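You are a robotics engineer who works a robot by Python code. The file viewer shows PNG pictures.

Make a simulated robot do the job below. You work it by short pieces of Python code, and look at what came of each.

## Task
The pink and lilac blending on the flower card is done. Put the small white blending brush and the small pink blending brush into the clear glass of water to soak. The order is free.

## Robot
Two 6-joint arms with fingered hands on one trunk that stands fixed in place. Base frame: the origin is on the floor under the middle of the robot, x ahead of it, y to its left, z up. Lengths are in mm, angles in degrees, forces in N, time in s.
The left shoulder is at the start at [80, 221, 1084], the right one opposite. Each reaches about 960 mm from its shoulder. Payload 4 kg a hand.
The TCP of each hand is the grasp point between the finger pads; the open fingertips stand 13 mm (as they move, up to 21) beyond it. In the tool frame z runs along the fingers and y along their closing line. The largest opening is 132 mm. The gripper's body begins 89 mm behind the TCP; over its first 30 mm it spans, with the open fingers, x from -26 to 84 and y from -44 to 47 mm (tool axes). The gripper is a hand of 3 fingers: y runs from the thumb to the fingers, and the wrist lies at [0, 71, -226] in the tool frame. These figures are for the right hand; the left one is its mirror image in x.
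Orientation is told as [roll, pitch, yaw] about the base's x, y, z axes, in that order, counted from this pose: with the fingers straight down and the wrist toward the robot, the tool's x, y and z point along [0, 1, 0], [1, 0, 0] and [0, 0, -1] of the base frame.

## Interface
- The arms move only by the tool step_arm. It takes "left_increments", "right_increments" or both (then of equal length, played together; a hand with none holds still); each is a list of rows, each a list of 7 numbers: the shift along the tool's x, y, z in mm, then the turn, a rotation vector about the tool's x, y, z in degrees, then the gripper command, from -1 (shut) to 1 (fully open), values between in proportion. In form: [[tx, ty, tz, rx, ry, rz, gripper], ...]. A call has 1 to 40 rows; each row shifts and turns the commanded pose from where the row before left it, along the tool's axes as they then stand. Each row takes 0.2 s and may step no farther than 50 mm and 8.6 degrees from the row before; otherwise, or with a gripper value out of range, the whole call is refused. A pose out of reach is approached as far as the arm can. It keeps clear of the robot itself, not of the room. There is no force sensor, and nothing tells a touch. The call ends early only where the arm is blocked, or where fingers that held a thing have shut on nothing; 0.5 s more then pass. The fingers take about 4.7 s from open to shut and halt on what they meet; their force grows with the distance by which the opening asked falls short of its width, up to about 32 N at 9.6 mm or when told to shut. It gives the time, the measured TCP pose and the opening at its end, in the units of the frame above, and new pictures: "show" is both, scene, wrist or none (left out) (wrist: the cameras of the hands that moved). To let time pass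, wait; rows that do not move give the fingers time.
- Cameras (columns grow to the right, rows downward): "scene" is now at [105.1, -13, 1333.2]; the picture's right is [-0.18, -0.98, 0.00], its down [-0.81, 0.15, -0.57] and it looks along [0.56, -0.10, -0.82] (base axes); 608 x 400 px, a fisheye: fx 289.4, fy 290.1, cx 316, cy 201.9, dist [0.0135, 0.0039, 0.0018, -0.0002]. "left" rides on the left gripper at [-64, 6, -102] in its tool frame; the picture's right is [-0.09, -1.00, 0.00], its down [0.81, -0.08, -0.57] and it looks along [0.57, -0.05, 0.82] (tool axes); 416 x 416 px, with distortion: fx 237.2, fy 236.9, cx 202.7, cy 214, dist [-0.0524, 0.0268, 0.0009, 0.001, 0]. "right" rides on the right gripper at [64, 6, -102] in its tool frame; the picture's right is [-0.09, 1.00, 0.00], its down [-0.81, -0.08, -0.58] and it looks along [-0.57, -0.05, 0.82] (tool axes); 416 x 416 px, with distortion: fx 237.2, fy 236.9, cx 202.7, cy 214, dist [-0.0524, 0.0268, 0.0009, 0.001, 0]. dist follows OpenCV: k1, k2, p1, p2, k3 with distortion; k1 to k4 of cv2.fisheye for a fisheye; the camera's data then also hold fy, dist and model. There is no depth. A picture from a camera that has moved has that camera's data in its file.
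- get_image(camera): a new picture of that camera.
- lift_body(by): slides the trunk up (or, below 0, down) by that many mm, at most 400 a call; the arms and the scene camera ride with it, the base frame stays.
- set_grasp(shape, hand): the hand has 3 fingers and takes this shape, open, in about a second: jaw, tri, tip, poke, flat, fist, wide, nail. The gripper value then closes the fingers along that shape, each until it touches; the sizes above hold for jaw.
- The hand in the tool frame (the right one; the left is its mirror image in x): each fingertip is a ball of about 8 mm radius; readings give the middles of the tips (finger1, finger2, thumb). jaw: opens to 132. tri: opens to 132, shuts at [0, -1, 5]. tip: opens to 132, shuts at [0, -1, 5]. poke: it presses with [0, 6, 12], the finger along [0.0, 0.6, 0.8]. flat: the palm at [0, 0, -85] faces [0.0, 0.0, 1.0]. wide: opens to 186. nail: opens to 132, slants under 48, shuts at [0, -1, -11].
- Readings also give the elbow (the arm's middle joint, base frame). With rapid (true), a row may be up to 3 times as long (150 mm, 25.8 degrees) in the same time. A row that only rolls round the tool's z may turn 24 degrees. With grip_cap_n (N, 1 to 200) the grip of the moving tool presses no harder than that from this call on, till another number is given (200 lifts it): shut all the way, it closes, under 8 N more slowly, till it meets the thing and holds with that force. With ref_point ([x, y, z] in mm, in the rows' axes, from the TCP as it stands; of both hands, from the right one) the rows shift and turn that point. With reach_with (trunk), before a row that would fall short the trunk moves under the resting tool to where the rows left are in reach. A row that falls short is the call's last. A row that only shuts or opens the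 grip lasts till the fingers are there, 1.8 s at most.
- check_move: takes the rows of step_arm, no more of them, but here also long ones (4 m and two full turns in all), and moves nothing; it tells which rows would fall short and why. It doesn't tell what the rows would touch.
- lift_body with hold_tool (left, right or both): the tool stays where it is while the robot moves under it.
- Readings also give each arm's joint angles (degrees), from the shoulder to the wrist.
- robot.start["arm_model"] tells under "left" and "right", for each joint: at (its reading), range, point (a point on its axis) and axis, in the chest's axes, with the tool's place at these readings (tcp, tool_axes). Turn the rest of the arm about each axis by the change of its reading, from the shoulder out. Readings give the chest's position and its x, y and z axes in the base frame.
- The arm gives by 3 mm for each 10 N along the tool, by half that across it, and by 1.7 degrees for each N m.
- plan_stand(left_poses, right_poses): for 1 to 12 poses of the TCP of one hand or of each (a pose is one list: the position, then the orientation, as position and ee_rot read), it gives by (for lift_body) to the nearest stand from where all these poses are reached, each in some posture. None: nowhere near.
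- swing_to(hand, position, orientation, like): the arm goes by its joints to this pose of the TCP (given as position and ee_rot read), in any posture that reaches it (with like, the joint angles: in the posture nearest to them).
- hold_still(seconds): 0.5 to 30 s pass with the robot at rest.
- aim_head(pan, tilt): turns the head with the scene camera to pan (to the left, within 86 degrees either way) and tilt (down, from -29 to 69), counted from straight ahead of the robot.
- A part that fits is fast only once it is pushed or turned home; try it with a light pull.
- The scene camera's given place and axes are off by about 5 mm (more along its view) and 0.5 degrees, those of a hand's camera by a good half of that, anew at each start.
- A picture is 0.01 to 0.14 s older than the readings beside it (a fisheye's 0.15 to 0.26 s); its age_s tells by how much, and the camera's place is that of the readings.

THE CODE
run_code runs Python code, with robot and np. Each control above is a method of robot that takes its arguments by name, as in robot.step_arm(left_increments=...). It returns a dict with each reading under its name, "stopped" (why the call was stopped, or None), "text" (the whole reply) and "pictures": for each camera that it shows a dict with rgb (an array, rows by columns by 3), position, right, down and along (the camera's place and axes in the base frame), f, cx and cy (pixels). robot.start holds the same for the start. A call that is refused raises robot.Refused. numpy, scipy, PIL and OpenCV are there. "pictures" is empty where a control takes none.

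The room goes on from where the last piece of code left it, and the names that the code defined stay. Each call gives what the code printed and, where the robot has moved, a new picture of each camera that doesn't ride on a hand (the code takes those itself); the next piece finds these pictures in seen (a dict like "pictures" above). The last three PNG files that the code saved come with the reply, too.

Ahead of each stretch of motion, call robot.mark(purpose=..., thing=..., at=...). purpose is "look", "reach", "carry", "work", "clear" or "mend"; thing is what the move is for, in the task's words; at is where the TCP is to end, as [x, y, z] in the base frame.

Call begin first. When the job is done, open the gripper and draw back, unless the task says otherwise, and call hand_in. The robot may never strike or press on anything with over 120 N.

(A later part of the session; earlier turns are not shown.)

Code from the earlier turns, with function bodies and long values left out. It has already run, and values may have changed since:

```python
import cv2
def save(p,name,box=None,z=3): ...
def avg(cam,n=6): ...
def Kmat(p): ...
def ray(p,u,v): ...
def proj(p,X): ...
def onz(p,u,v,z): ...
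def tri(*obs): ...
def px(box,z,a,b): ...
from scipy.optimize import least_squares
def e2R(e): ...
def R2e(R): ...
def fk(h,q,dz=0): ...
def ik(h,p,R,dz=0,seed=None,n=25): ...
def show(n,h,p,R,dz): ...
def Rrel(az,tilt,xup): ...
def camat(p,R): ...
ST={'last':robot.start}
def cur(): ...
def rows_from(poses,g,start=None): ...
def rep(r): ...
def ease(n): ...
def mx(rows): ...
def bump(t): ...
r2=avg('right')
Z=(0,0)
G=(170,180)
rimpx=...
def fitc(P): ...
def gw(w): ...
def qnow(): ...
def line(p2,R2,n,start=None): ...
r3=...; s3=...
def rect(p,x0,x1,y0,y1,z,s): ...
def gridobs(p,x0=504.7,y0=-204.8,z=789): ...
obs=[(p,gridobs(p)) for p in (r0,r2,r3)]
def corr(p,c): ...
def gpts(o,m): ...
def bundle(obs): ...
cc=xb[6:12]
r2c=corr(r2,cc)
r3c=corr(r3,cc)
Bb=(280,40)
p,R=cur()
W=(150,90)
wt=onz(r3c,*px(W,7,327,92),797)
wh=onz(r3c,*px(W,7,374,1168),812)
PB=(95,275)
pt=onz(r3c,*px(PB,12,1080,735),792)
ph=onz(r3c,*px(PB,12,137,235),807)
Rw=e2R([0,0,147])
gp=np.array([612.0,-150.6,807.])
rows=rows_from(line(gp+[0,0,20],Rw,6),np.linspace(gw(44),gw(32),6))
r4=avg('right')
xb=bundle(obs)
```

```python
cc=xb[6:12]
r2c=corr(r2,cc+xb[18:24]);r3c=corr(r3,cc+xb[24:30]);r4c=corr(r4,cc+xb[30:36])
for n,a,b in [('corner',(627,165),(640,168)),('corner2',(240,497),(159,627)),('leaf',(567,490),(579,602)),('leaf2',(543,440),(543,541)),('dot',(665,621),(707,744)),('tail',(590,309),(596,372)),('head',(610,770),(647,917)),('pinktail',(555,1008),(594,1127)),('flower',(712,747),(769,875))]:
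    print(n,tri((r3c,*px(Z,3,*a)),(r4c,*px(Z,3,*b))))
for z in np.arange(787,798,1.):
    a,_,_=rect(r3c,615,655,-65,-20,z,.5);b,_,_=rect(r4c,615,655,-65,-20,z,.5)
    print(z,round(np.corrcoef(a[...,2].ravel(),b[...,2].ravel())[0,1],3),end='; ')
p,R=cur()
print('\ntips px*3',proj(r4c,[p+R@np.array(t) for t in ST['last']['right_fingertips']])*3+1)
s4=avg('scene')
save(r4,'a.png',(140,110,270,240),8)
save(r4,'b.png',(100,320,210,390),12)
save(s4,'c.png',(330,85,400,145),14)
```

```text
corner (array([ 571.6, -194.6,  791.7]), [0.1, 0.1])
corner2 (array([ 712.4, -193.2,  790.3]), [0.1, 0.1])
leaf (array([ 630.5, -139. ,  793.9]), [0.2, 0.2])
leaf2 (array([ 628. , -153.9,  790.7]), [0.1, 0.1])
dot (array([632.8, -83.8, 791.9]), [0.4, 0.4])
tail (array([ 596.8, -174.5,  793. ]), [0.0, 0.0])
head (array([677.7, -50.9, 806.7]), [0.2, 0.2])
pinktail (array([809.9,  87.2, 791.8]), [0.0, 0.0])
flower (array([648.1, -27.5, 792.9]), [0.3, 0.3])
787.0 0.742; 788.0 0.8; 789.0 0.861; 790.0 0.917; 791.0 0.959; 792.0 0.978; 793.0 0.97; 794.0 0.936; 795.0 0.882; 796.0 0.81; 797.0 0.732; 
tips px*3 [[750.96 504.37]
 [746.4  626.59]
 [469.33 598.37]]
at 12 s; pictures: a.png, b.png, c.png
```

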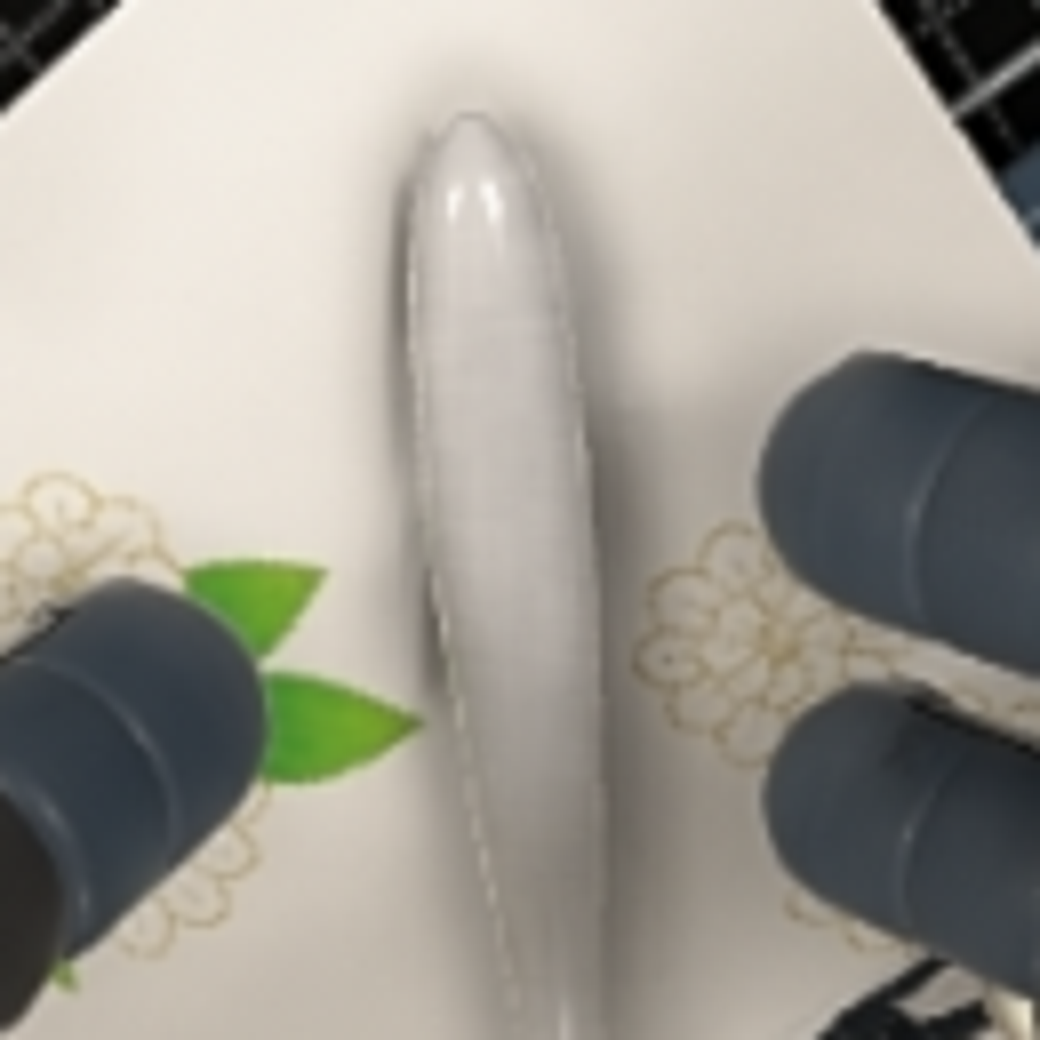

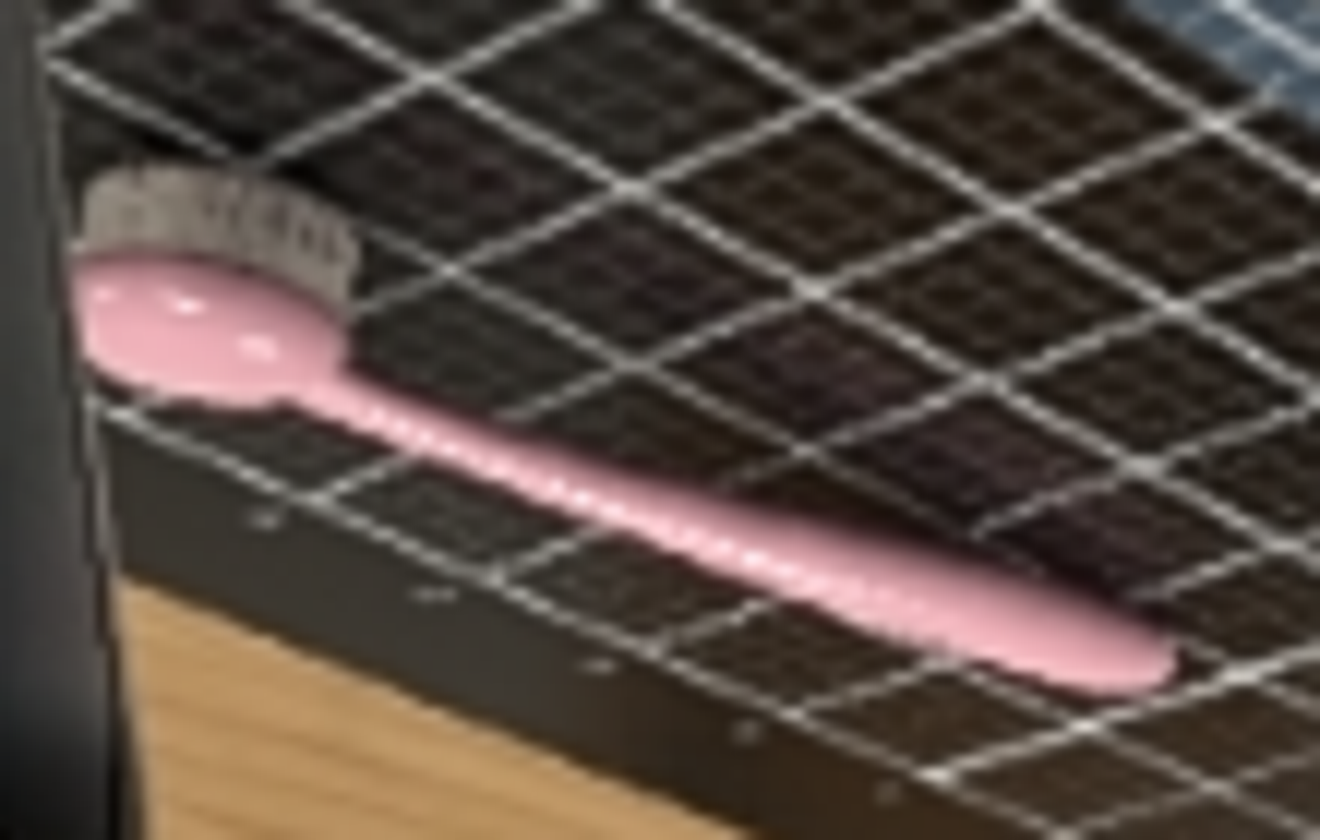

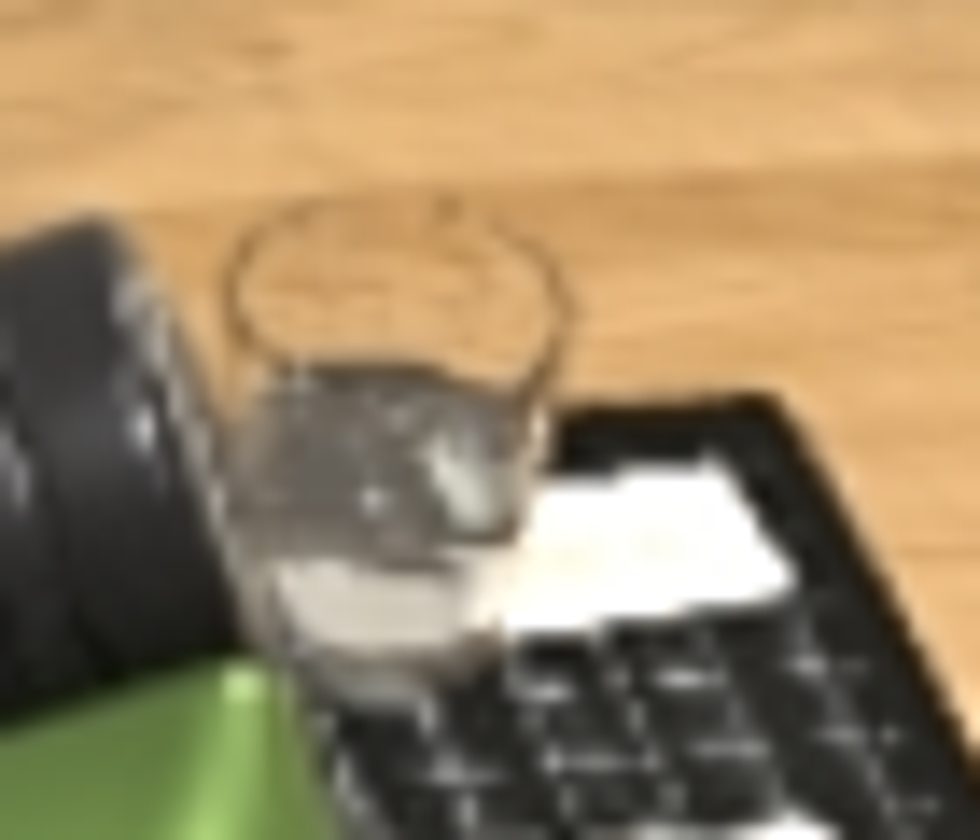

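```python
W4=(140,110)
cs=[]
for v,a,b,z in [(300,412,566,796),(450,418,590,797),(600,438,601,798),(750,468,604,799)]:
    P,Q=onz(r4c,*px(W4,8,a,v),z),onz(r4c,*px(W4,8,b,v),z);cs.append((P+Q)/2);print((P+Q)/2,R.T@((P+Q)/2-p),np.linalg.norm(P-Q))
dy=np.mean([(R.T@(c-p))[1] for c in cs]);print(dy)
assert abs(dy)<3
gp=p+R[:,1]*(dy+.3);gp[2]=805.4
robot.mark(purpose='reach',thing='small white blending brush',at=list(gp))
rows=rows_from(line(gp,R,4),[gw(32),gw(28),gw(24),gw(24)])
rep(robot.step_arm(right_increments=rows))
print(ST['last']['right_position'])
if ST['last']['right_position'][2]<807:
    rep(robot.step_arm(right_increments=[[0,0,0,0,0,0,-1]],grip_cap_n=10))
r5=avg('right');save(r5,'r.png',None,3)
```

```text
[ 603.36 -164.24  796.  ] [16.91  0.74 27.99] 10.81746698810387
[ 609.32 -155.01  797.  ] [ 5.92  0.77 27.06] 12.560602921329258
[ 615.76 -144.98  798.  ] [-6.01  0.83 26.15] 12.409089275659715
[ 622.75 -133.97  799.  ] [-19.05   0.97  25.24] 10.827299637490459
0.8261157760311677
stopped None t 13.8 pos [611.4, -150.4, 806.5] rot [-0.4, -0.3, 147.0] w 23.9 q [-12.9, 24.1, 0.0, 103.1, 152.8, 96.2, 35.5] elbow [264.1, -178.2, 859.1] tips [[11.3, 20.3, 4.3], [-12.2, 20.5, 4.5], [0.2, -21.3, 4.4]] chest [1.9, -0.1, 1183.3]
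[611.4, -150.4, 806.5]
stopped None t 15.4 pos [612.3, -148.8, 808.7] rot [-0.5, -0.2, 146.9] w 0.0 q [-12.8, 24.2, 0.0, 103.2, 152.8, 96.3, 35.4] elbow [265.7, -180.4, 857.1] tips [[11.6, 6.0, 4.3], [-12.2, 6.0, 4.5], [-0.3, -6.7, 3.3]] chest [0.9, 1.4, 1184.0]
at 15 s; pictures: scene, r.png
```

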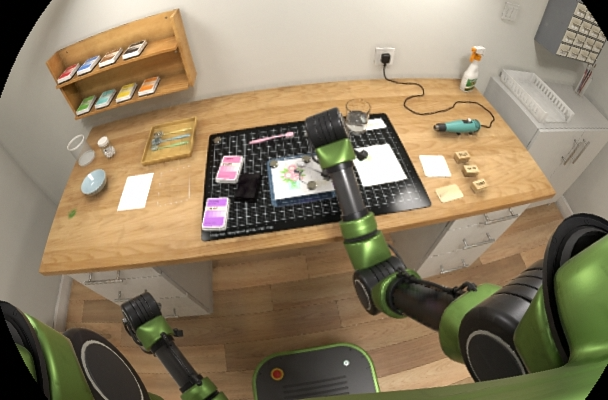

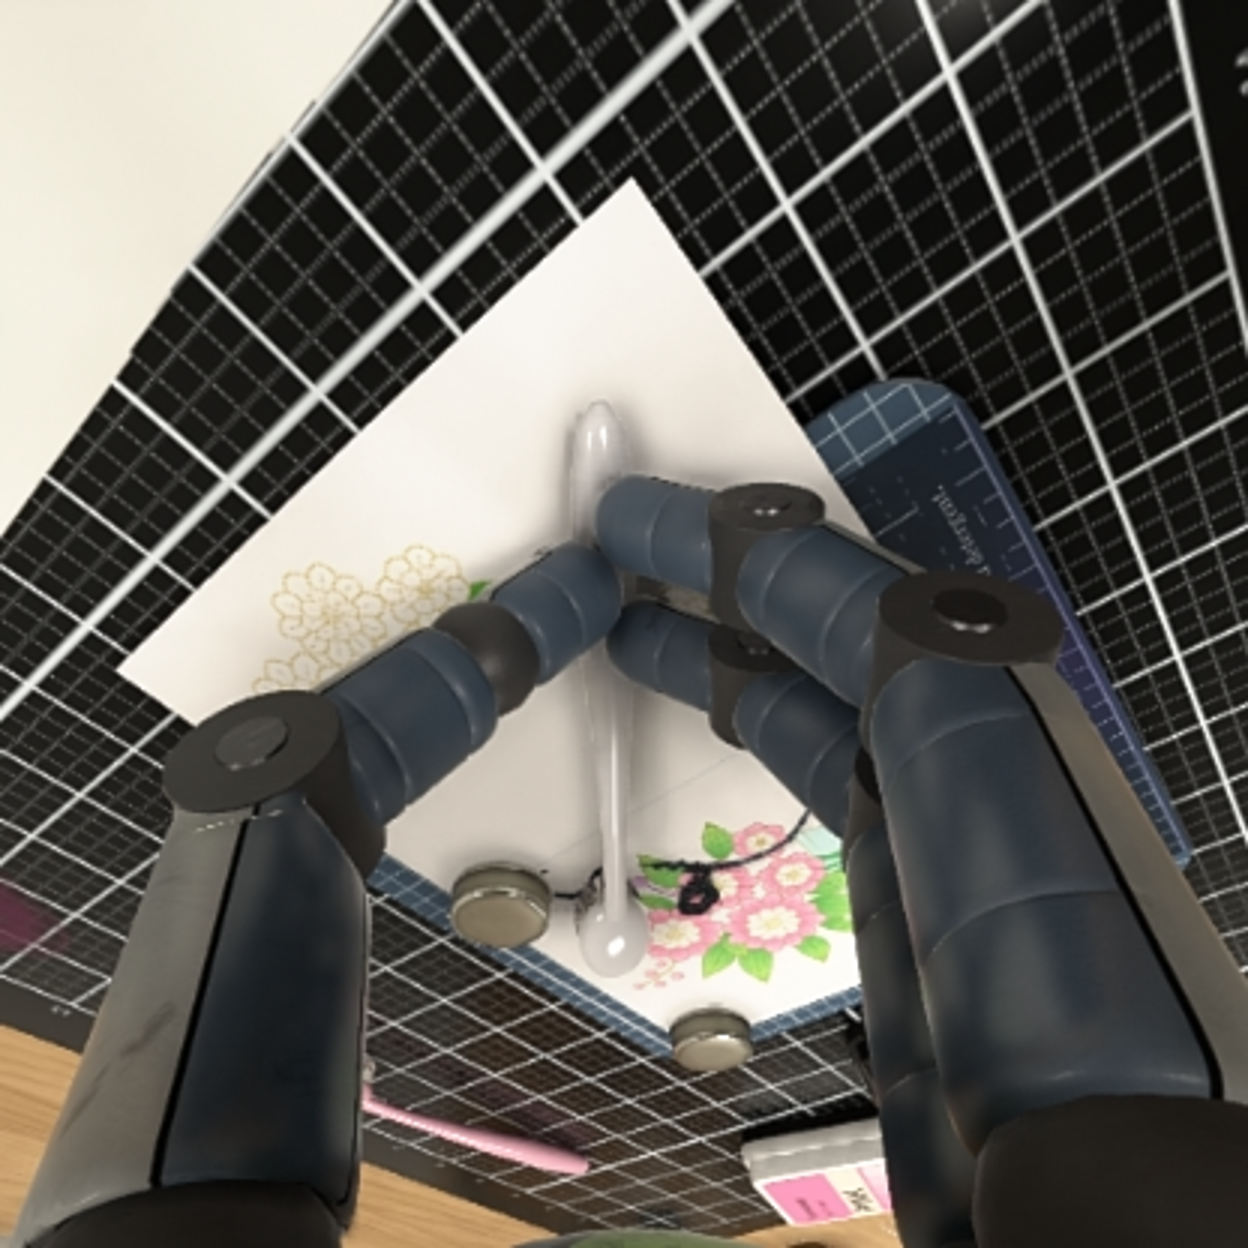

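```python
robot.mark(purpose='mend',thing='small white blending brush',at=list(gp))
rep(robot.step_arm(right_increments=[[0,0,0,0,0,0,gw(26)]]))
r6=avg('right');save(r6,'r.png',None,3)
save(r5,'a.png',(140,250,290,360),8);save(r6,'b.png',(140,250,290,360),8)
obs.append((r6,gridobs(r6)));print(len(obs[-1][1]));xb=bundle(obs)
```

```text
stopped None t 16.4 pos [612.3, -147.9, 807.3] rot [-0.4, -0.3, 147.0] w 25.8 q [-12.9, 24.1, 0.0, 103.1, 152.8, 96.2, 35.5] elbow [263.1, -180.4, 854.7] tips [[11.4, 21.0, 5.8], [-11.9, 21.2, 5.1], [-0.1, -22.4, 3.3]] chest [1.3, 1.4, 1183.9]
39
[ 505.06 -202.8   788.18   -0.22   25.35   25.34   -1.09    1.59    0.66    0.11    0.15    0.2 ] sd [0.69 0.76 2.18 0.24 0.09 0.09 0.88 1.37 1.58 0.06 0.14 0.19] med 0.1779846880257689
at 16 s; pictures: scene, r.png, a.png, b.png
```

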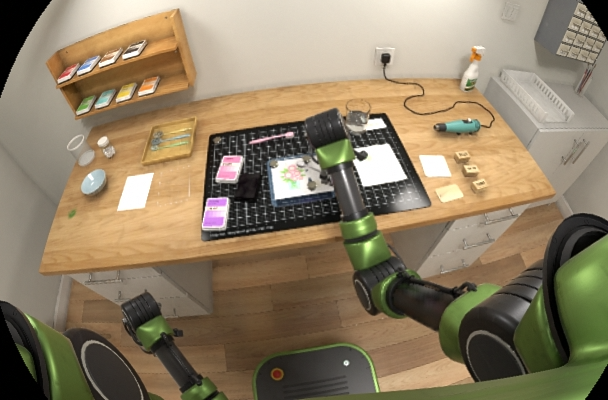

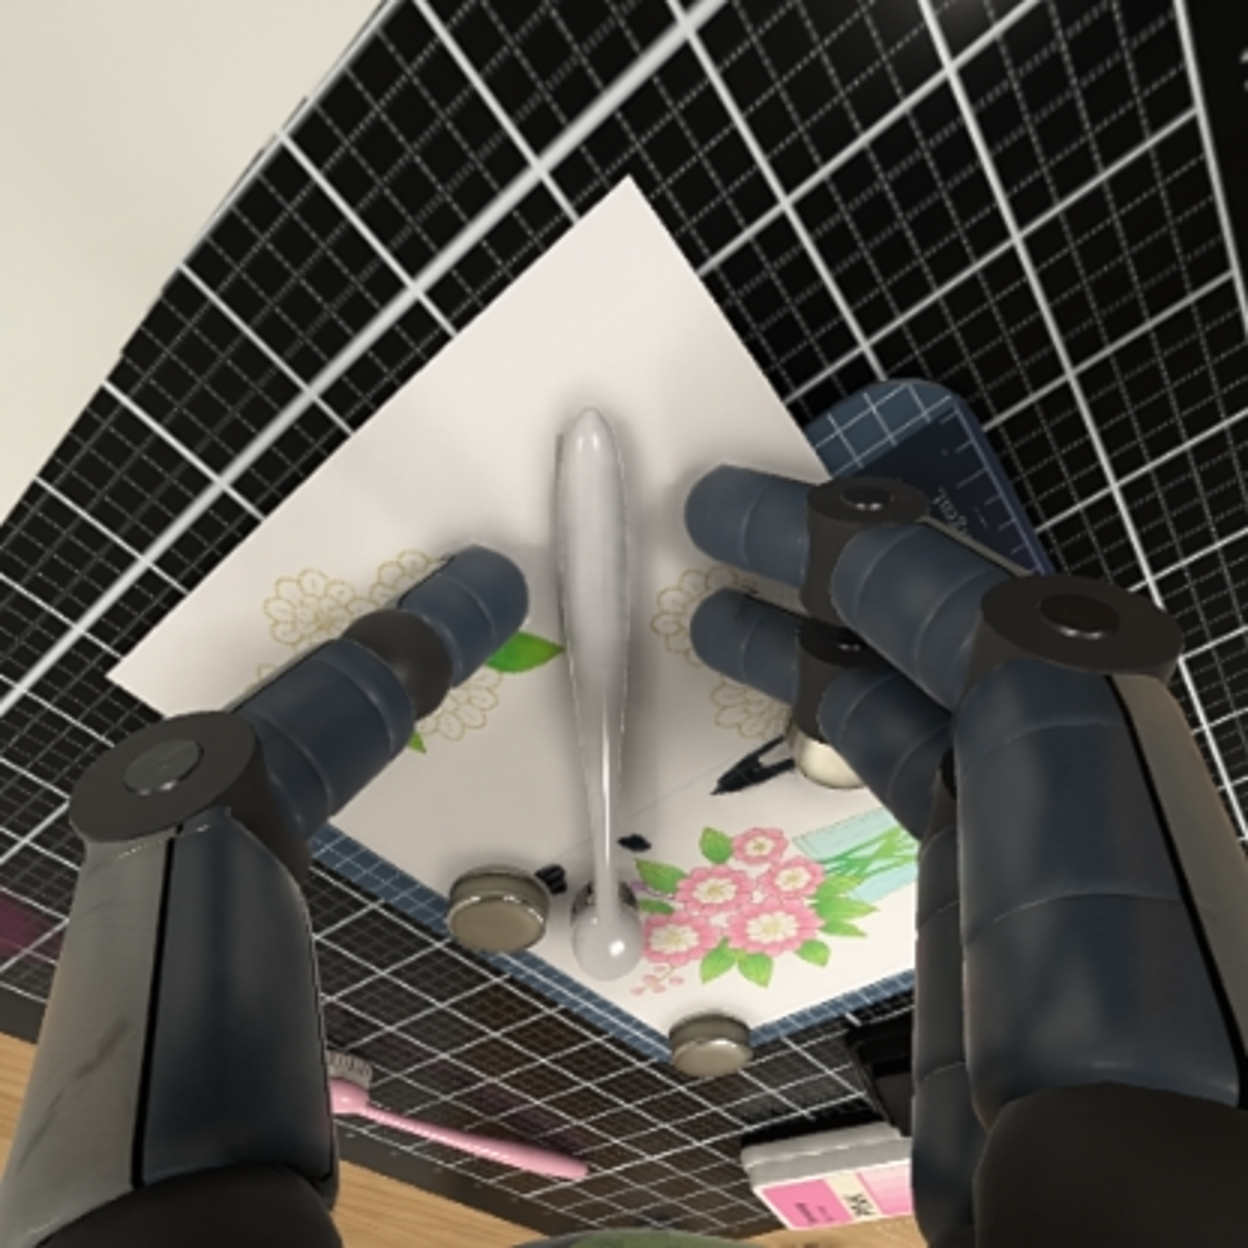

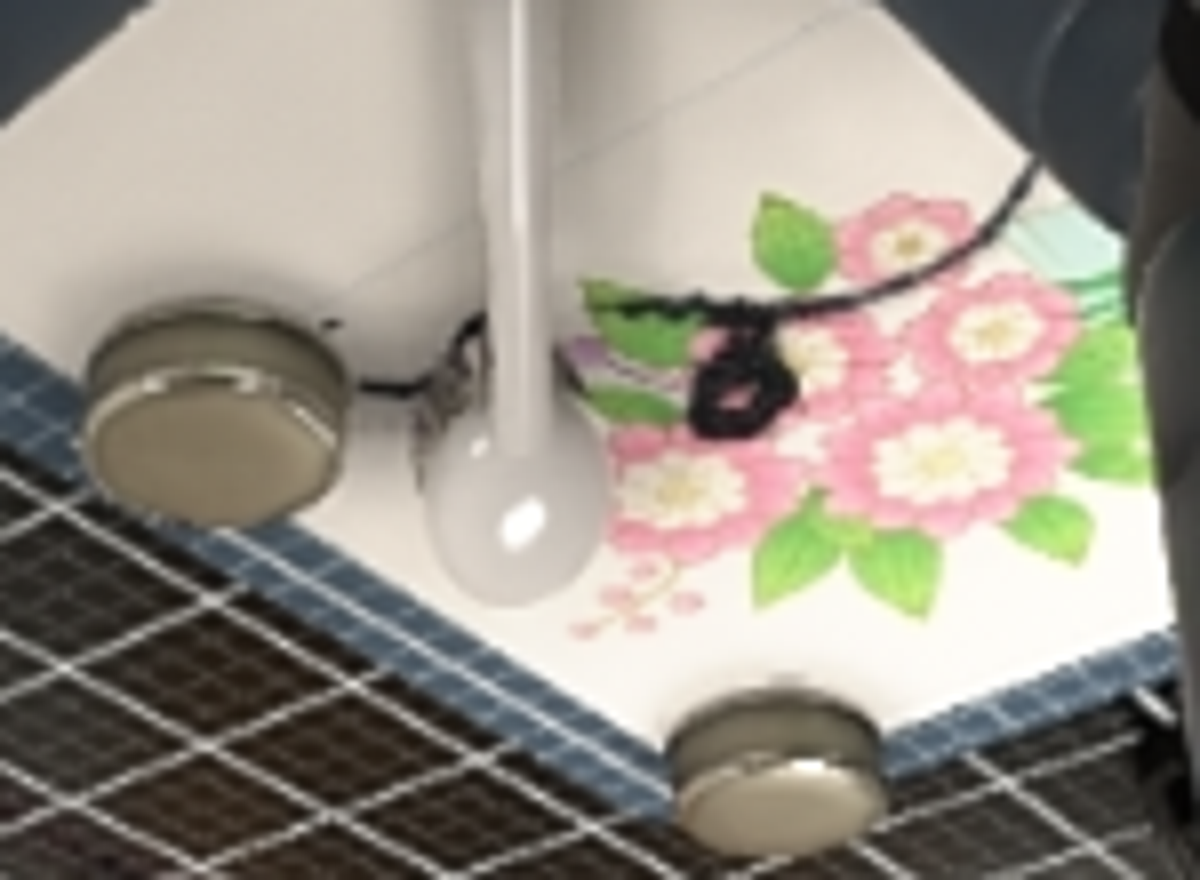

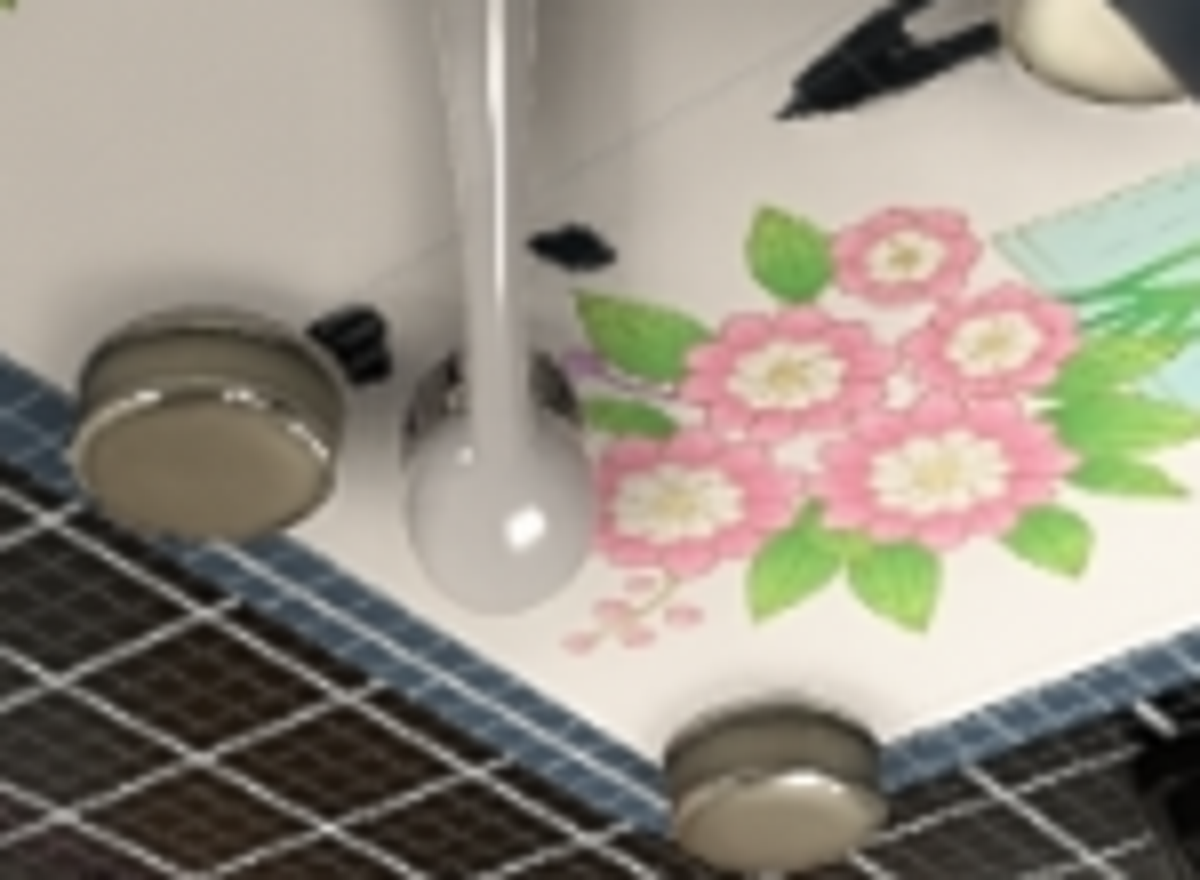

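```python
cc=xb[6:12];r6c=corr(r6,cc+xb[36:42])
p,R=cur();cs=[]
for v,a,b,z in [(470,562,621,796),(540,559,628,796.5),(620,565,631,797.5),(700,577,627,799),(850,594,617,803)]:
    P,Q=onz(r6c,*px(Z,3,a,v),z),onz(r6c,*px(Z,3,b,v),z);cs.append((P+Q)/2);print((P+Q)/2,R.T@((P+Q)/2-p),np.linalg.norm(P-Q))
wt=onz(r6c,*px(Z,3,589,407),794);u=cs[-1]-cs[0];u[2]=0;u/=np.linalg.norm(u);print(wt,np.degrees(np.arctan2(u[1],u[0])))
gp=wt+u*38;gp[2]=828
robot.mark(purpose='mend',thing='small white blending brush',at=list(gp))
rep(robot.step_arm(right_increments=rows_from(line(gp,R,3),gw(26))))
rep(robot.set_grasp(shape='nail',hand='right'))
r7=avg('right');save(r7,'r.png',None,3)
```

```text
[ 601.86 -165.57  796.  ] [20.58 -0.93 11.15] 9.757084852001077
[ 609.59 -155.52  796.5 ] [ 7.94 -1.93 10.73] 12.061300508855854
[ 619.11 -142.46  797.5 ] [-8.2  -2.8   9.84] 12.315639672420215
[ 629.92 -127.81  799.  ] [-26.39  -3.88   8.46] 9.986344275408383
[655.35 -94.86 803.  ] [-67.9   -7.24   4.74] 5.287245134072191
[ 595.97 -173.46  794.  ] 52.89163426745135
stopped None t 17.4 pos [620.4, -144.0, 827.5] rot [-0.5, -0.3, 146.9] w 25.8 q [-13.3, 27.0, 0.0, 102.5, 152.4, 98.3, 34.8] elbow [278.4, -172.4, 867.8] tips [[11.4, 21.0, 5.8], [-11.9, 21.2, 5.1], [-0.1, -22.4, 3.3]] chest [2.1, -0.4, 1183.4]
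stopped None t 18.3 pos [620.2, -144.1, 827.2] rot [-0.4, -0.3, 147.0] w 131.8 q [-13.3, 27.0, 0.0, 102.5, 152.4, 98.3, 34.8] elbow [276.6, -174.1, 869.8] tips [[11.7, 73.1, 6.0], [-11.8, 73.2, 5.5], [0.4, -73.2, 5.0]] chest [2.0, -0.4, 1183.4]
at 18 s; pictures: scene, r.png
```

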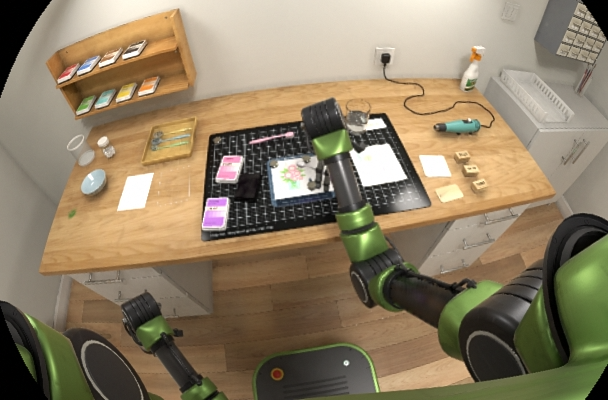

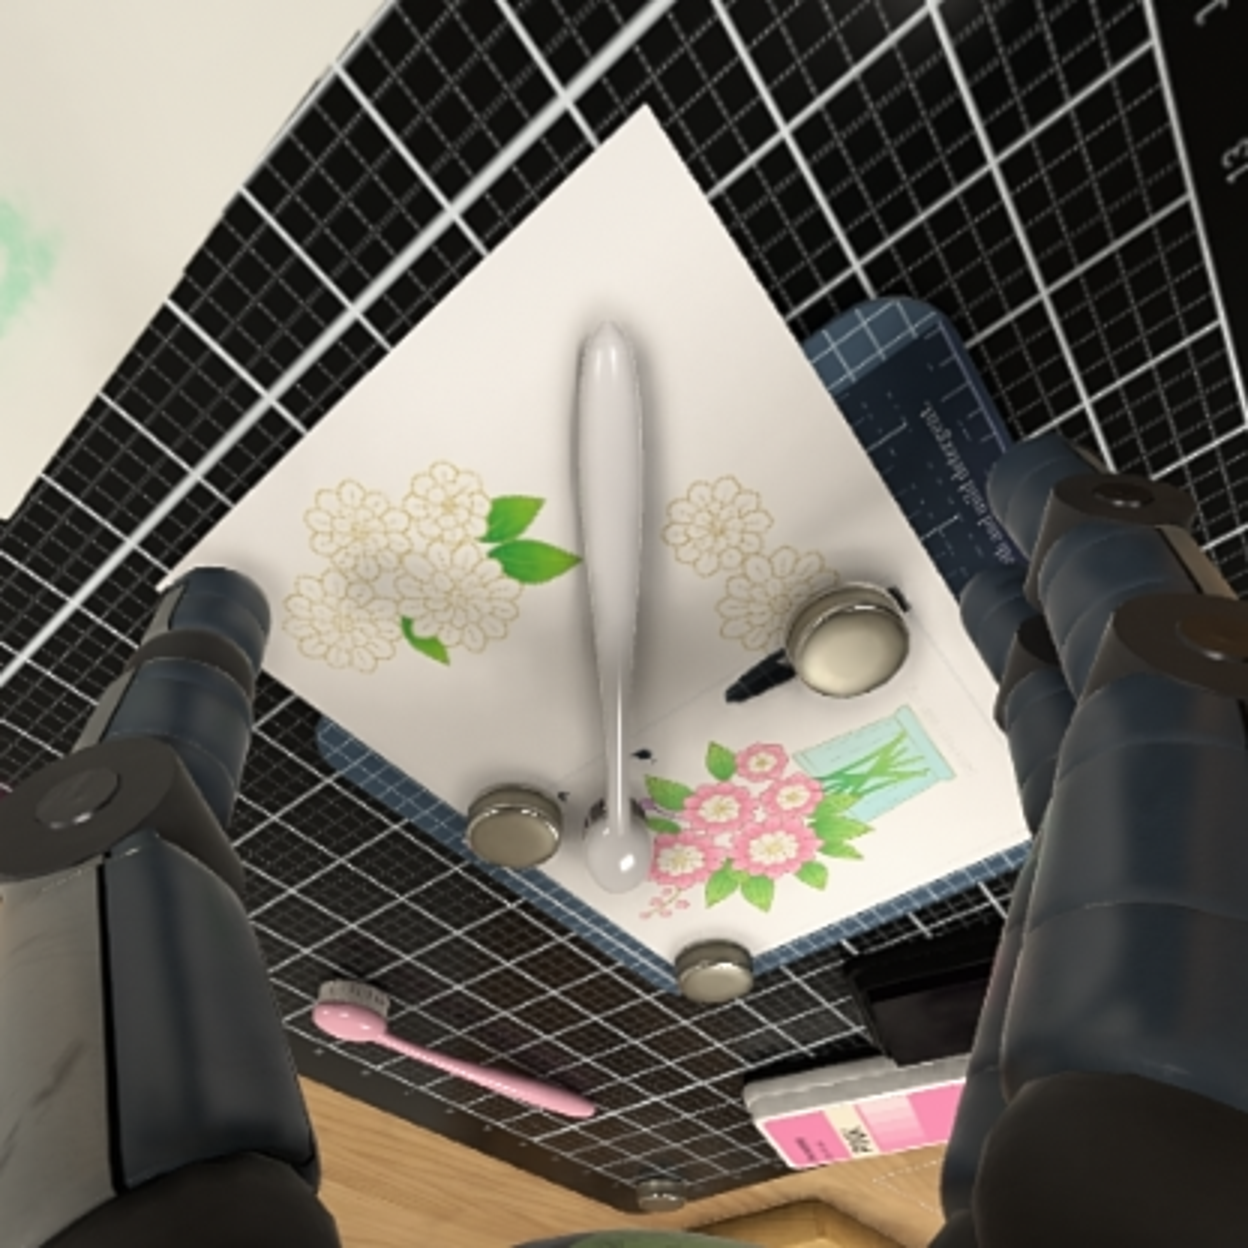

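```python
p,R=cur()
robot.mark(purpose='reach',thing='small white blending brush',at=[619,-143,795])
n=18
rep(robot.step_arm(right_increments=rows_from(line([619.2,-143.3,820],e2R([0,0,143]),n),np.linspace(gw(120),gw(24),n))))
r8=avg('right');save(r8,'r.png',None,3);save(r8,'a.png',(130,120,290,260),8)
print(robot.check_move(right_increments=[[0,0,1,0,0,0,gw(24)]])['text'])
```

```text
stopped None t 22.4 pos [618.1, -142.9, 820.8] rot [0.2, 0.0, 143.0] w 25.9 q [-14.2, 26.7, 0.0, 101.5, 149.4, 99.0, 38.2] elbow [276.7, -169.0, 865.2] tips [[12.3, 20.3, -11.9], [-12.6, 21.8, -11.7], [-0.3, -21.0, -13.5]] chest [2.0, -0.4, 1183.4]
every row is in reach
right fingertips at the last pose, as now bent (base frame): [[593.0, -140.0, 831.0], [609.0, -122.0, 831.0], [634.0, -156.0, 833.0]]
at 22 s; pictures: scene, r.png, a.png
```

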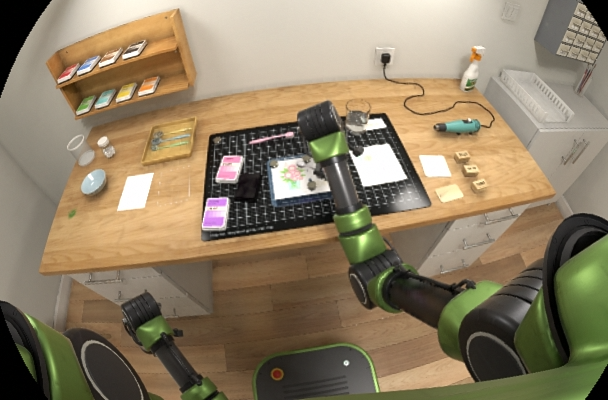

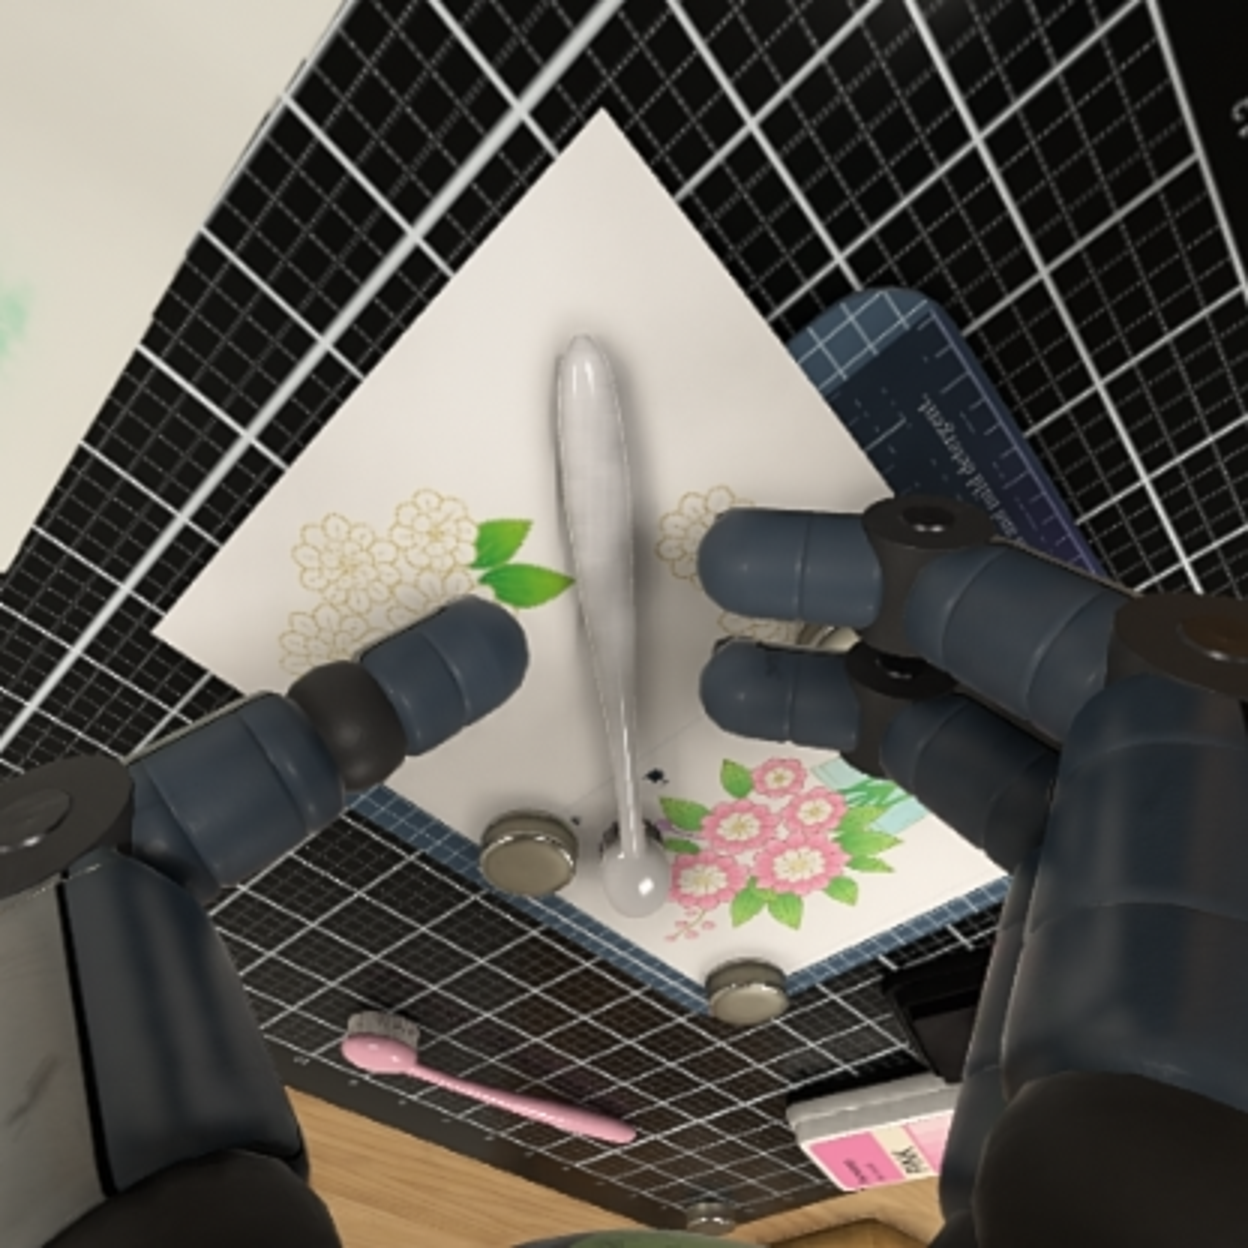

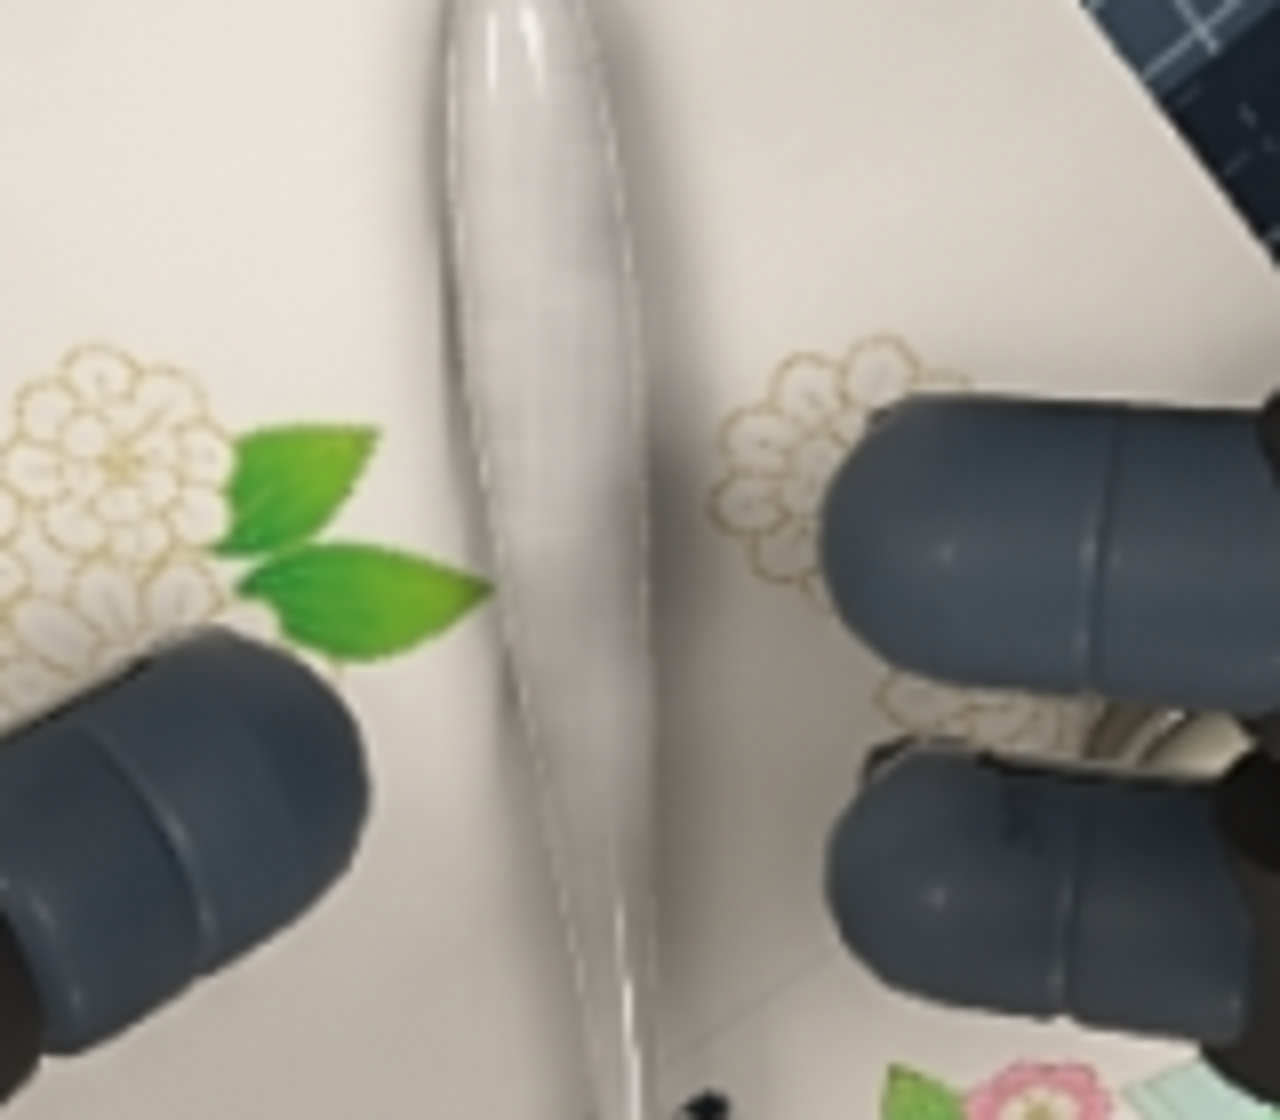

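```python
def campose(pic):
    o=gridobs(pic)
    s=least_squares(lambda e:np.r_[((proj(corr(pic,cc+e),gpts(o,xb))-o[:,2:])/.3).ravel(),e[:3]/1.5,e[3:]/.3],np.zeros(6),loss='soft_l1')
    return corr(pic,cc+s.x),len(o),s.x
r8c,n_,e_=campose(r8);print(n_,e_)
p,R=cur();cs=[]
for v,a,b,z in [(200,455,622,796),(350,468,640,796.5),(550,497,648,797.5),(750,536,652,799)]:
    P,Q=onz(r8c,*px((130,120),8,a,v),z),onz(r8c,*px((130,120),8,b,v),z);cs.append((P+Q)/2);print((P+Q)/2,R.T@((P+Q)/2-p),np.linalg.norm(P-Q))
dy=np.mean([(R.T@(c-p))[1] for c in cs]);assert abs(dy)<3
gp=p+R[:,1]*dy+R[:,0]*2;gp[2]=790.
robot.mark(purpose='reach',thing='small white blending brush',at=list(gp))
poses=[(p+(gp-p)*t,R) for t in (.2,.47,.72,.88,.96,1)]
rep(robot.step_arm(right_increments=rows_from(poses,gw(24))))
r9=avg('right');save(r9,'r.png',None,3);save(r9,'a.png',(130,120,290,260),8)
r9c,n_,e_=campose(r9);print(n_,e_,r9c['position']-r8c['position'])
```

```text
56 [ 0.02  0.29 -0.62 -0.09  0.13  0.01]
[ 606.11 -159.93  796.  ] [20.73 -0.68 24.87] 11.350782463459169
[ 612.59 -151.39  796.5 ] [10.01 -0.71 24.34] 12.182577976790235
[ 622.14 -139.04  797.5 ] [-5.6  -0.9  23.28] 11.316562115613479
[ 632.51 -125.2   799.  ] [-22.89  -0.86  21.72] 9.212311757427027
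stopped None t 24.0 pos [616.4, -144.7, 790.2] rot [0.2, 0.0, 143.1] w 23.7 q [-13.8, 24.0, 0.0, 99.9, 149.9, 95.1, 40.1] elbow [261.1, -176.2, 857.6] tips [[11.7, 19.8, -11.2], [-11.6, 18.8, -11.2], [-0.4, -21.1, -12.7]] chest [2.0, -0.4, 1183.4]
26 [-0.3  -0.62 -1.64 -0.13  0.14 -0.05] [ -1.87  -3.2  -31.58]
at 24 s; pictures: scene, r.png, a.png
```

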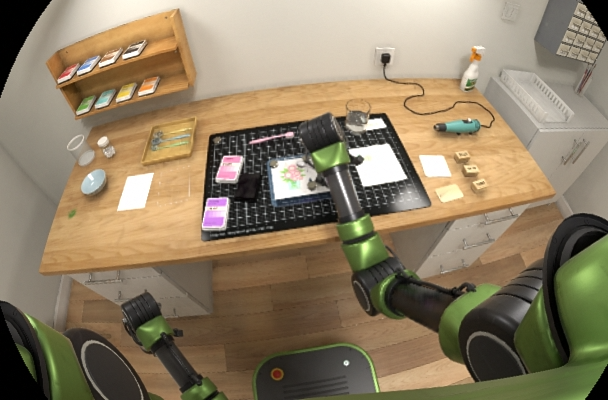

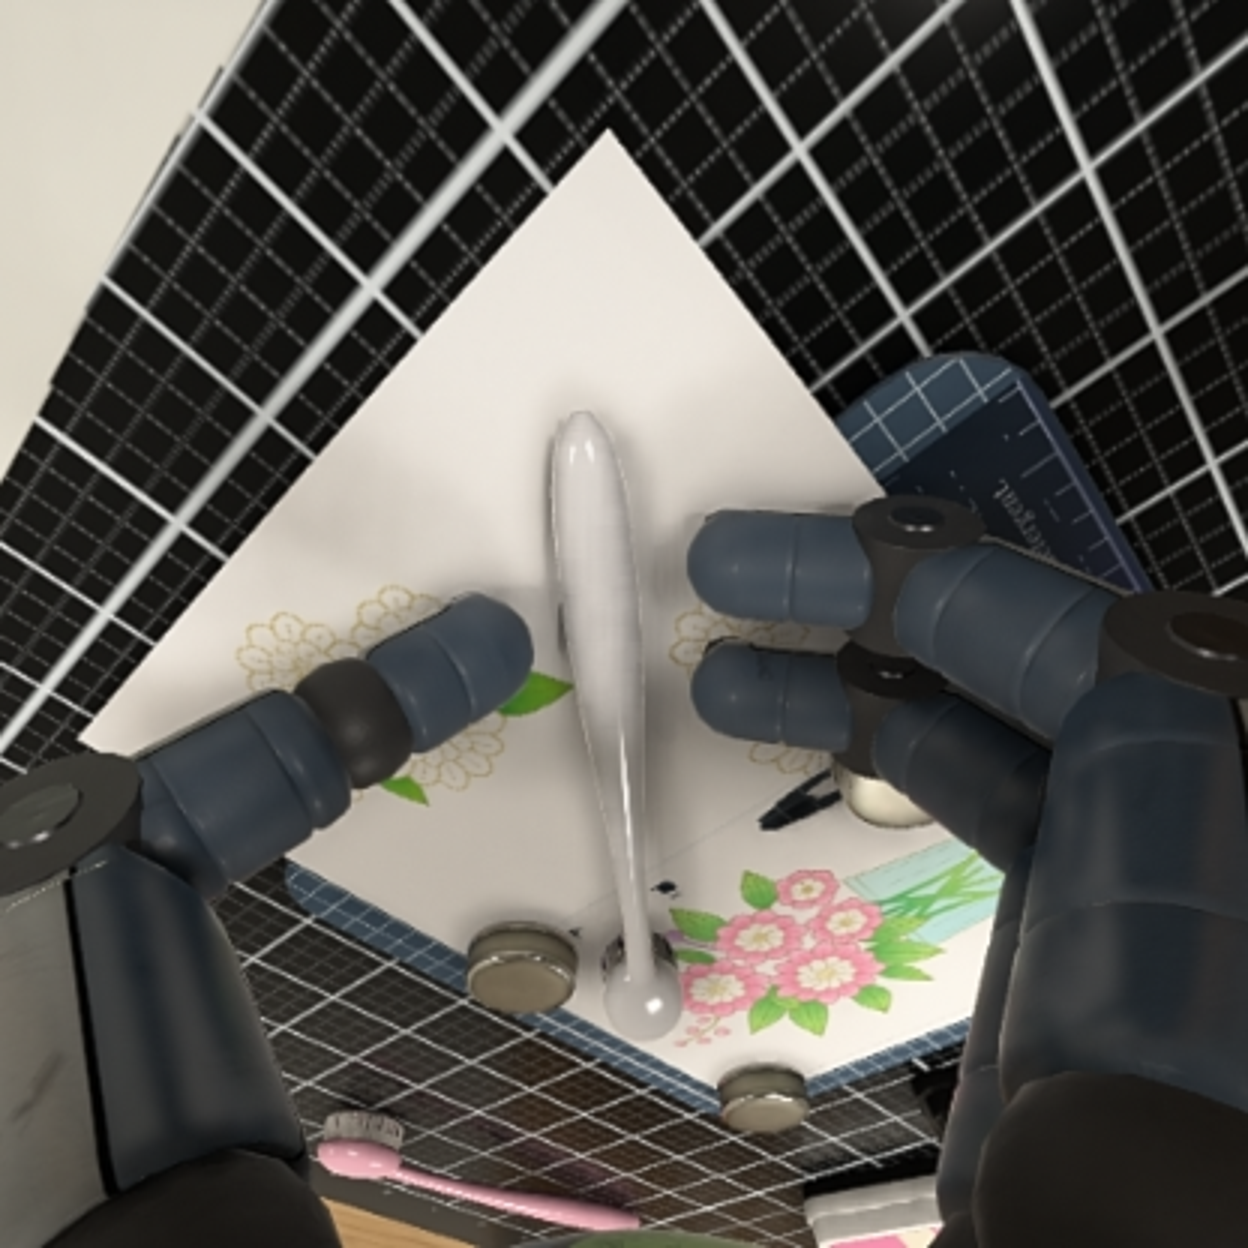

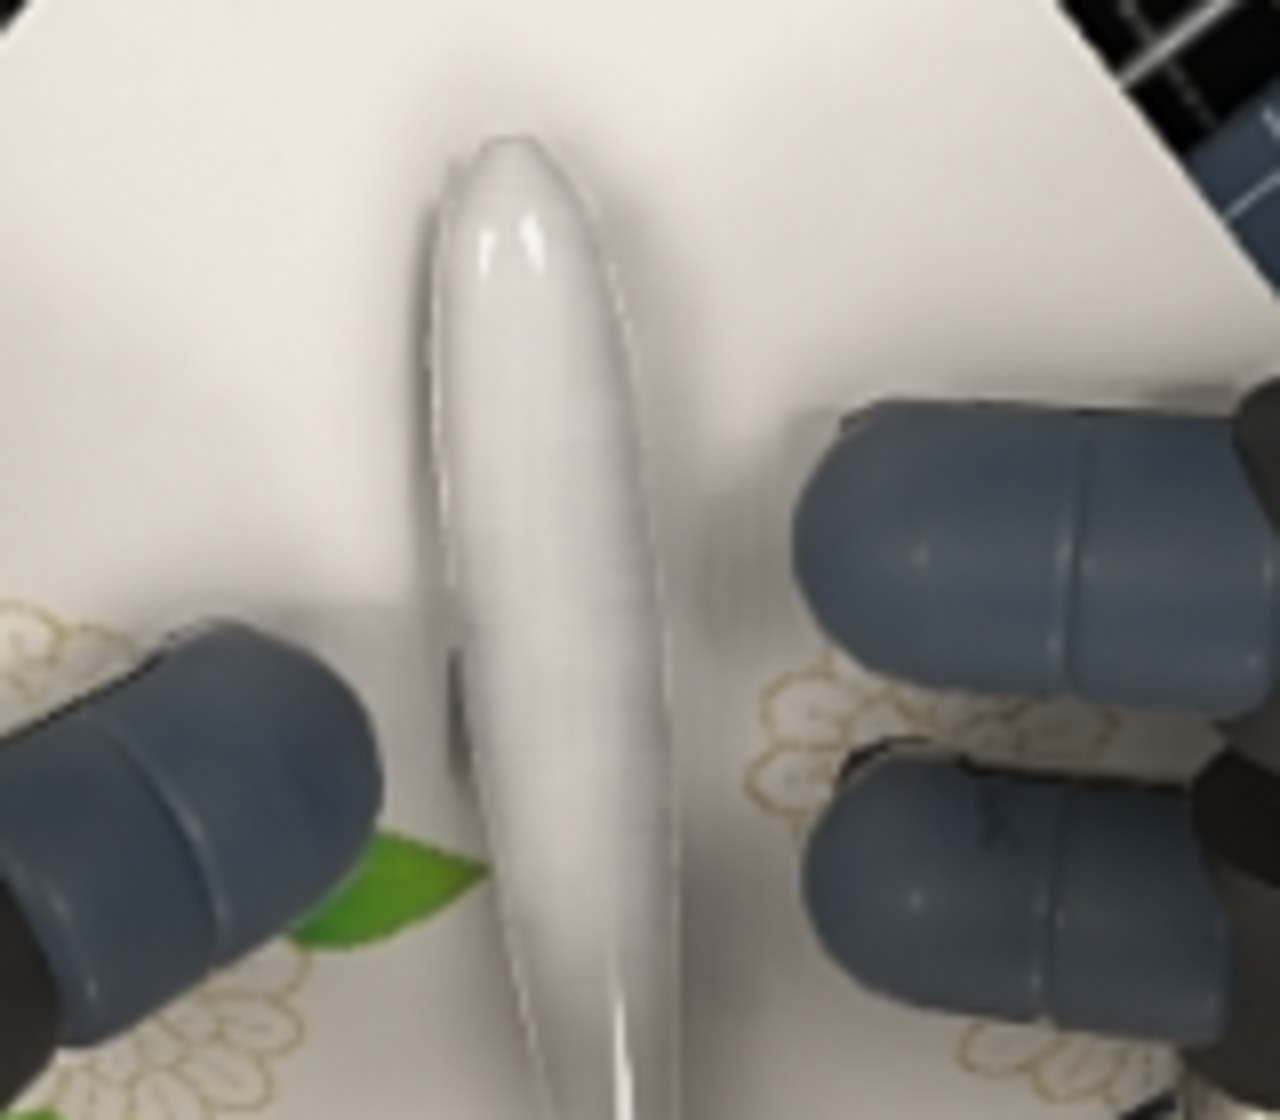

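```python
rep(robot.step_arm(right_increments=[[0,0,1.5,0,0,0,gw(24)],[0,0,1,0,0,0,gw(24)]]))
r10=avg('right');save(r10,'r.png',None,3);save(r10,'a.png',(130,120,290,260),8)
r10c,n_,e_=campose(r10);print(n_,e_,r10c['position']-r9c['position'])
```

```text
stopped None t 24.6 pos [616.4, -145.2, 787.9] rot [0.3, 0.0, 143.1] w 23.6 q [-13.9, 23.9, 0.0, 99.6, 149.8, 94.9, 40.3] elbow [262.2, -176.3, 856.8] tips [[11.7, 19.8, -11.2], [-11.6, 18.8, -11.2], [-0.4, -21.1, -12.7]] chest [1.8, -0.4, 1183.4]
27 [-0.08 -0.17 -1.28  0.01 -0.02 -0.03] [ 0.03  0.17 -1.44]
at 25 s; pictures: scene, r.png, a.png
```

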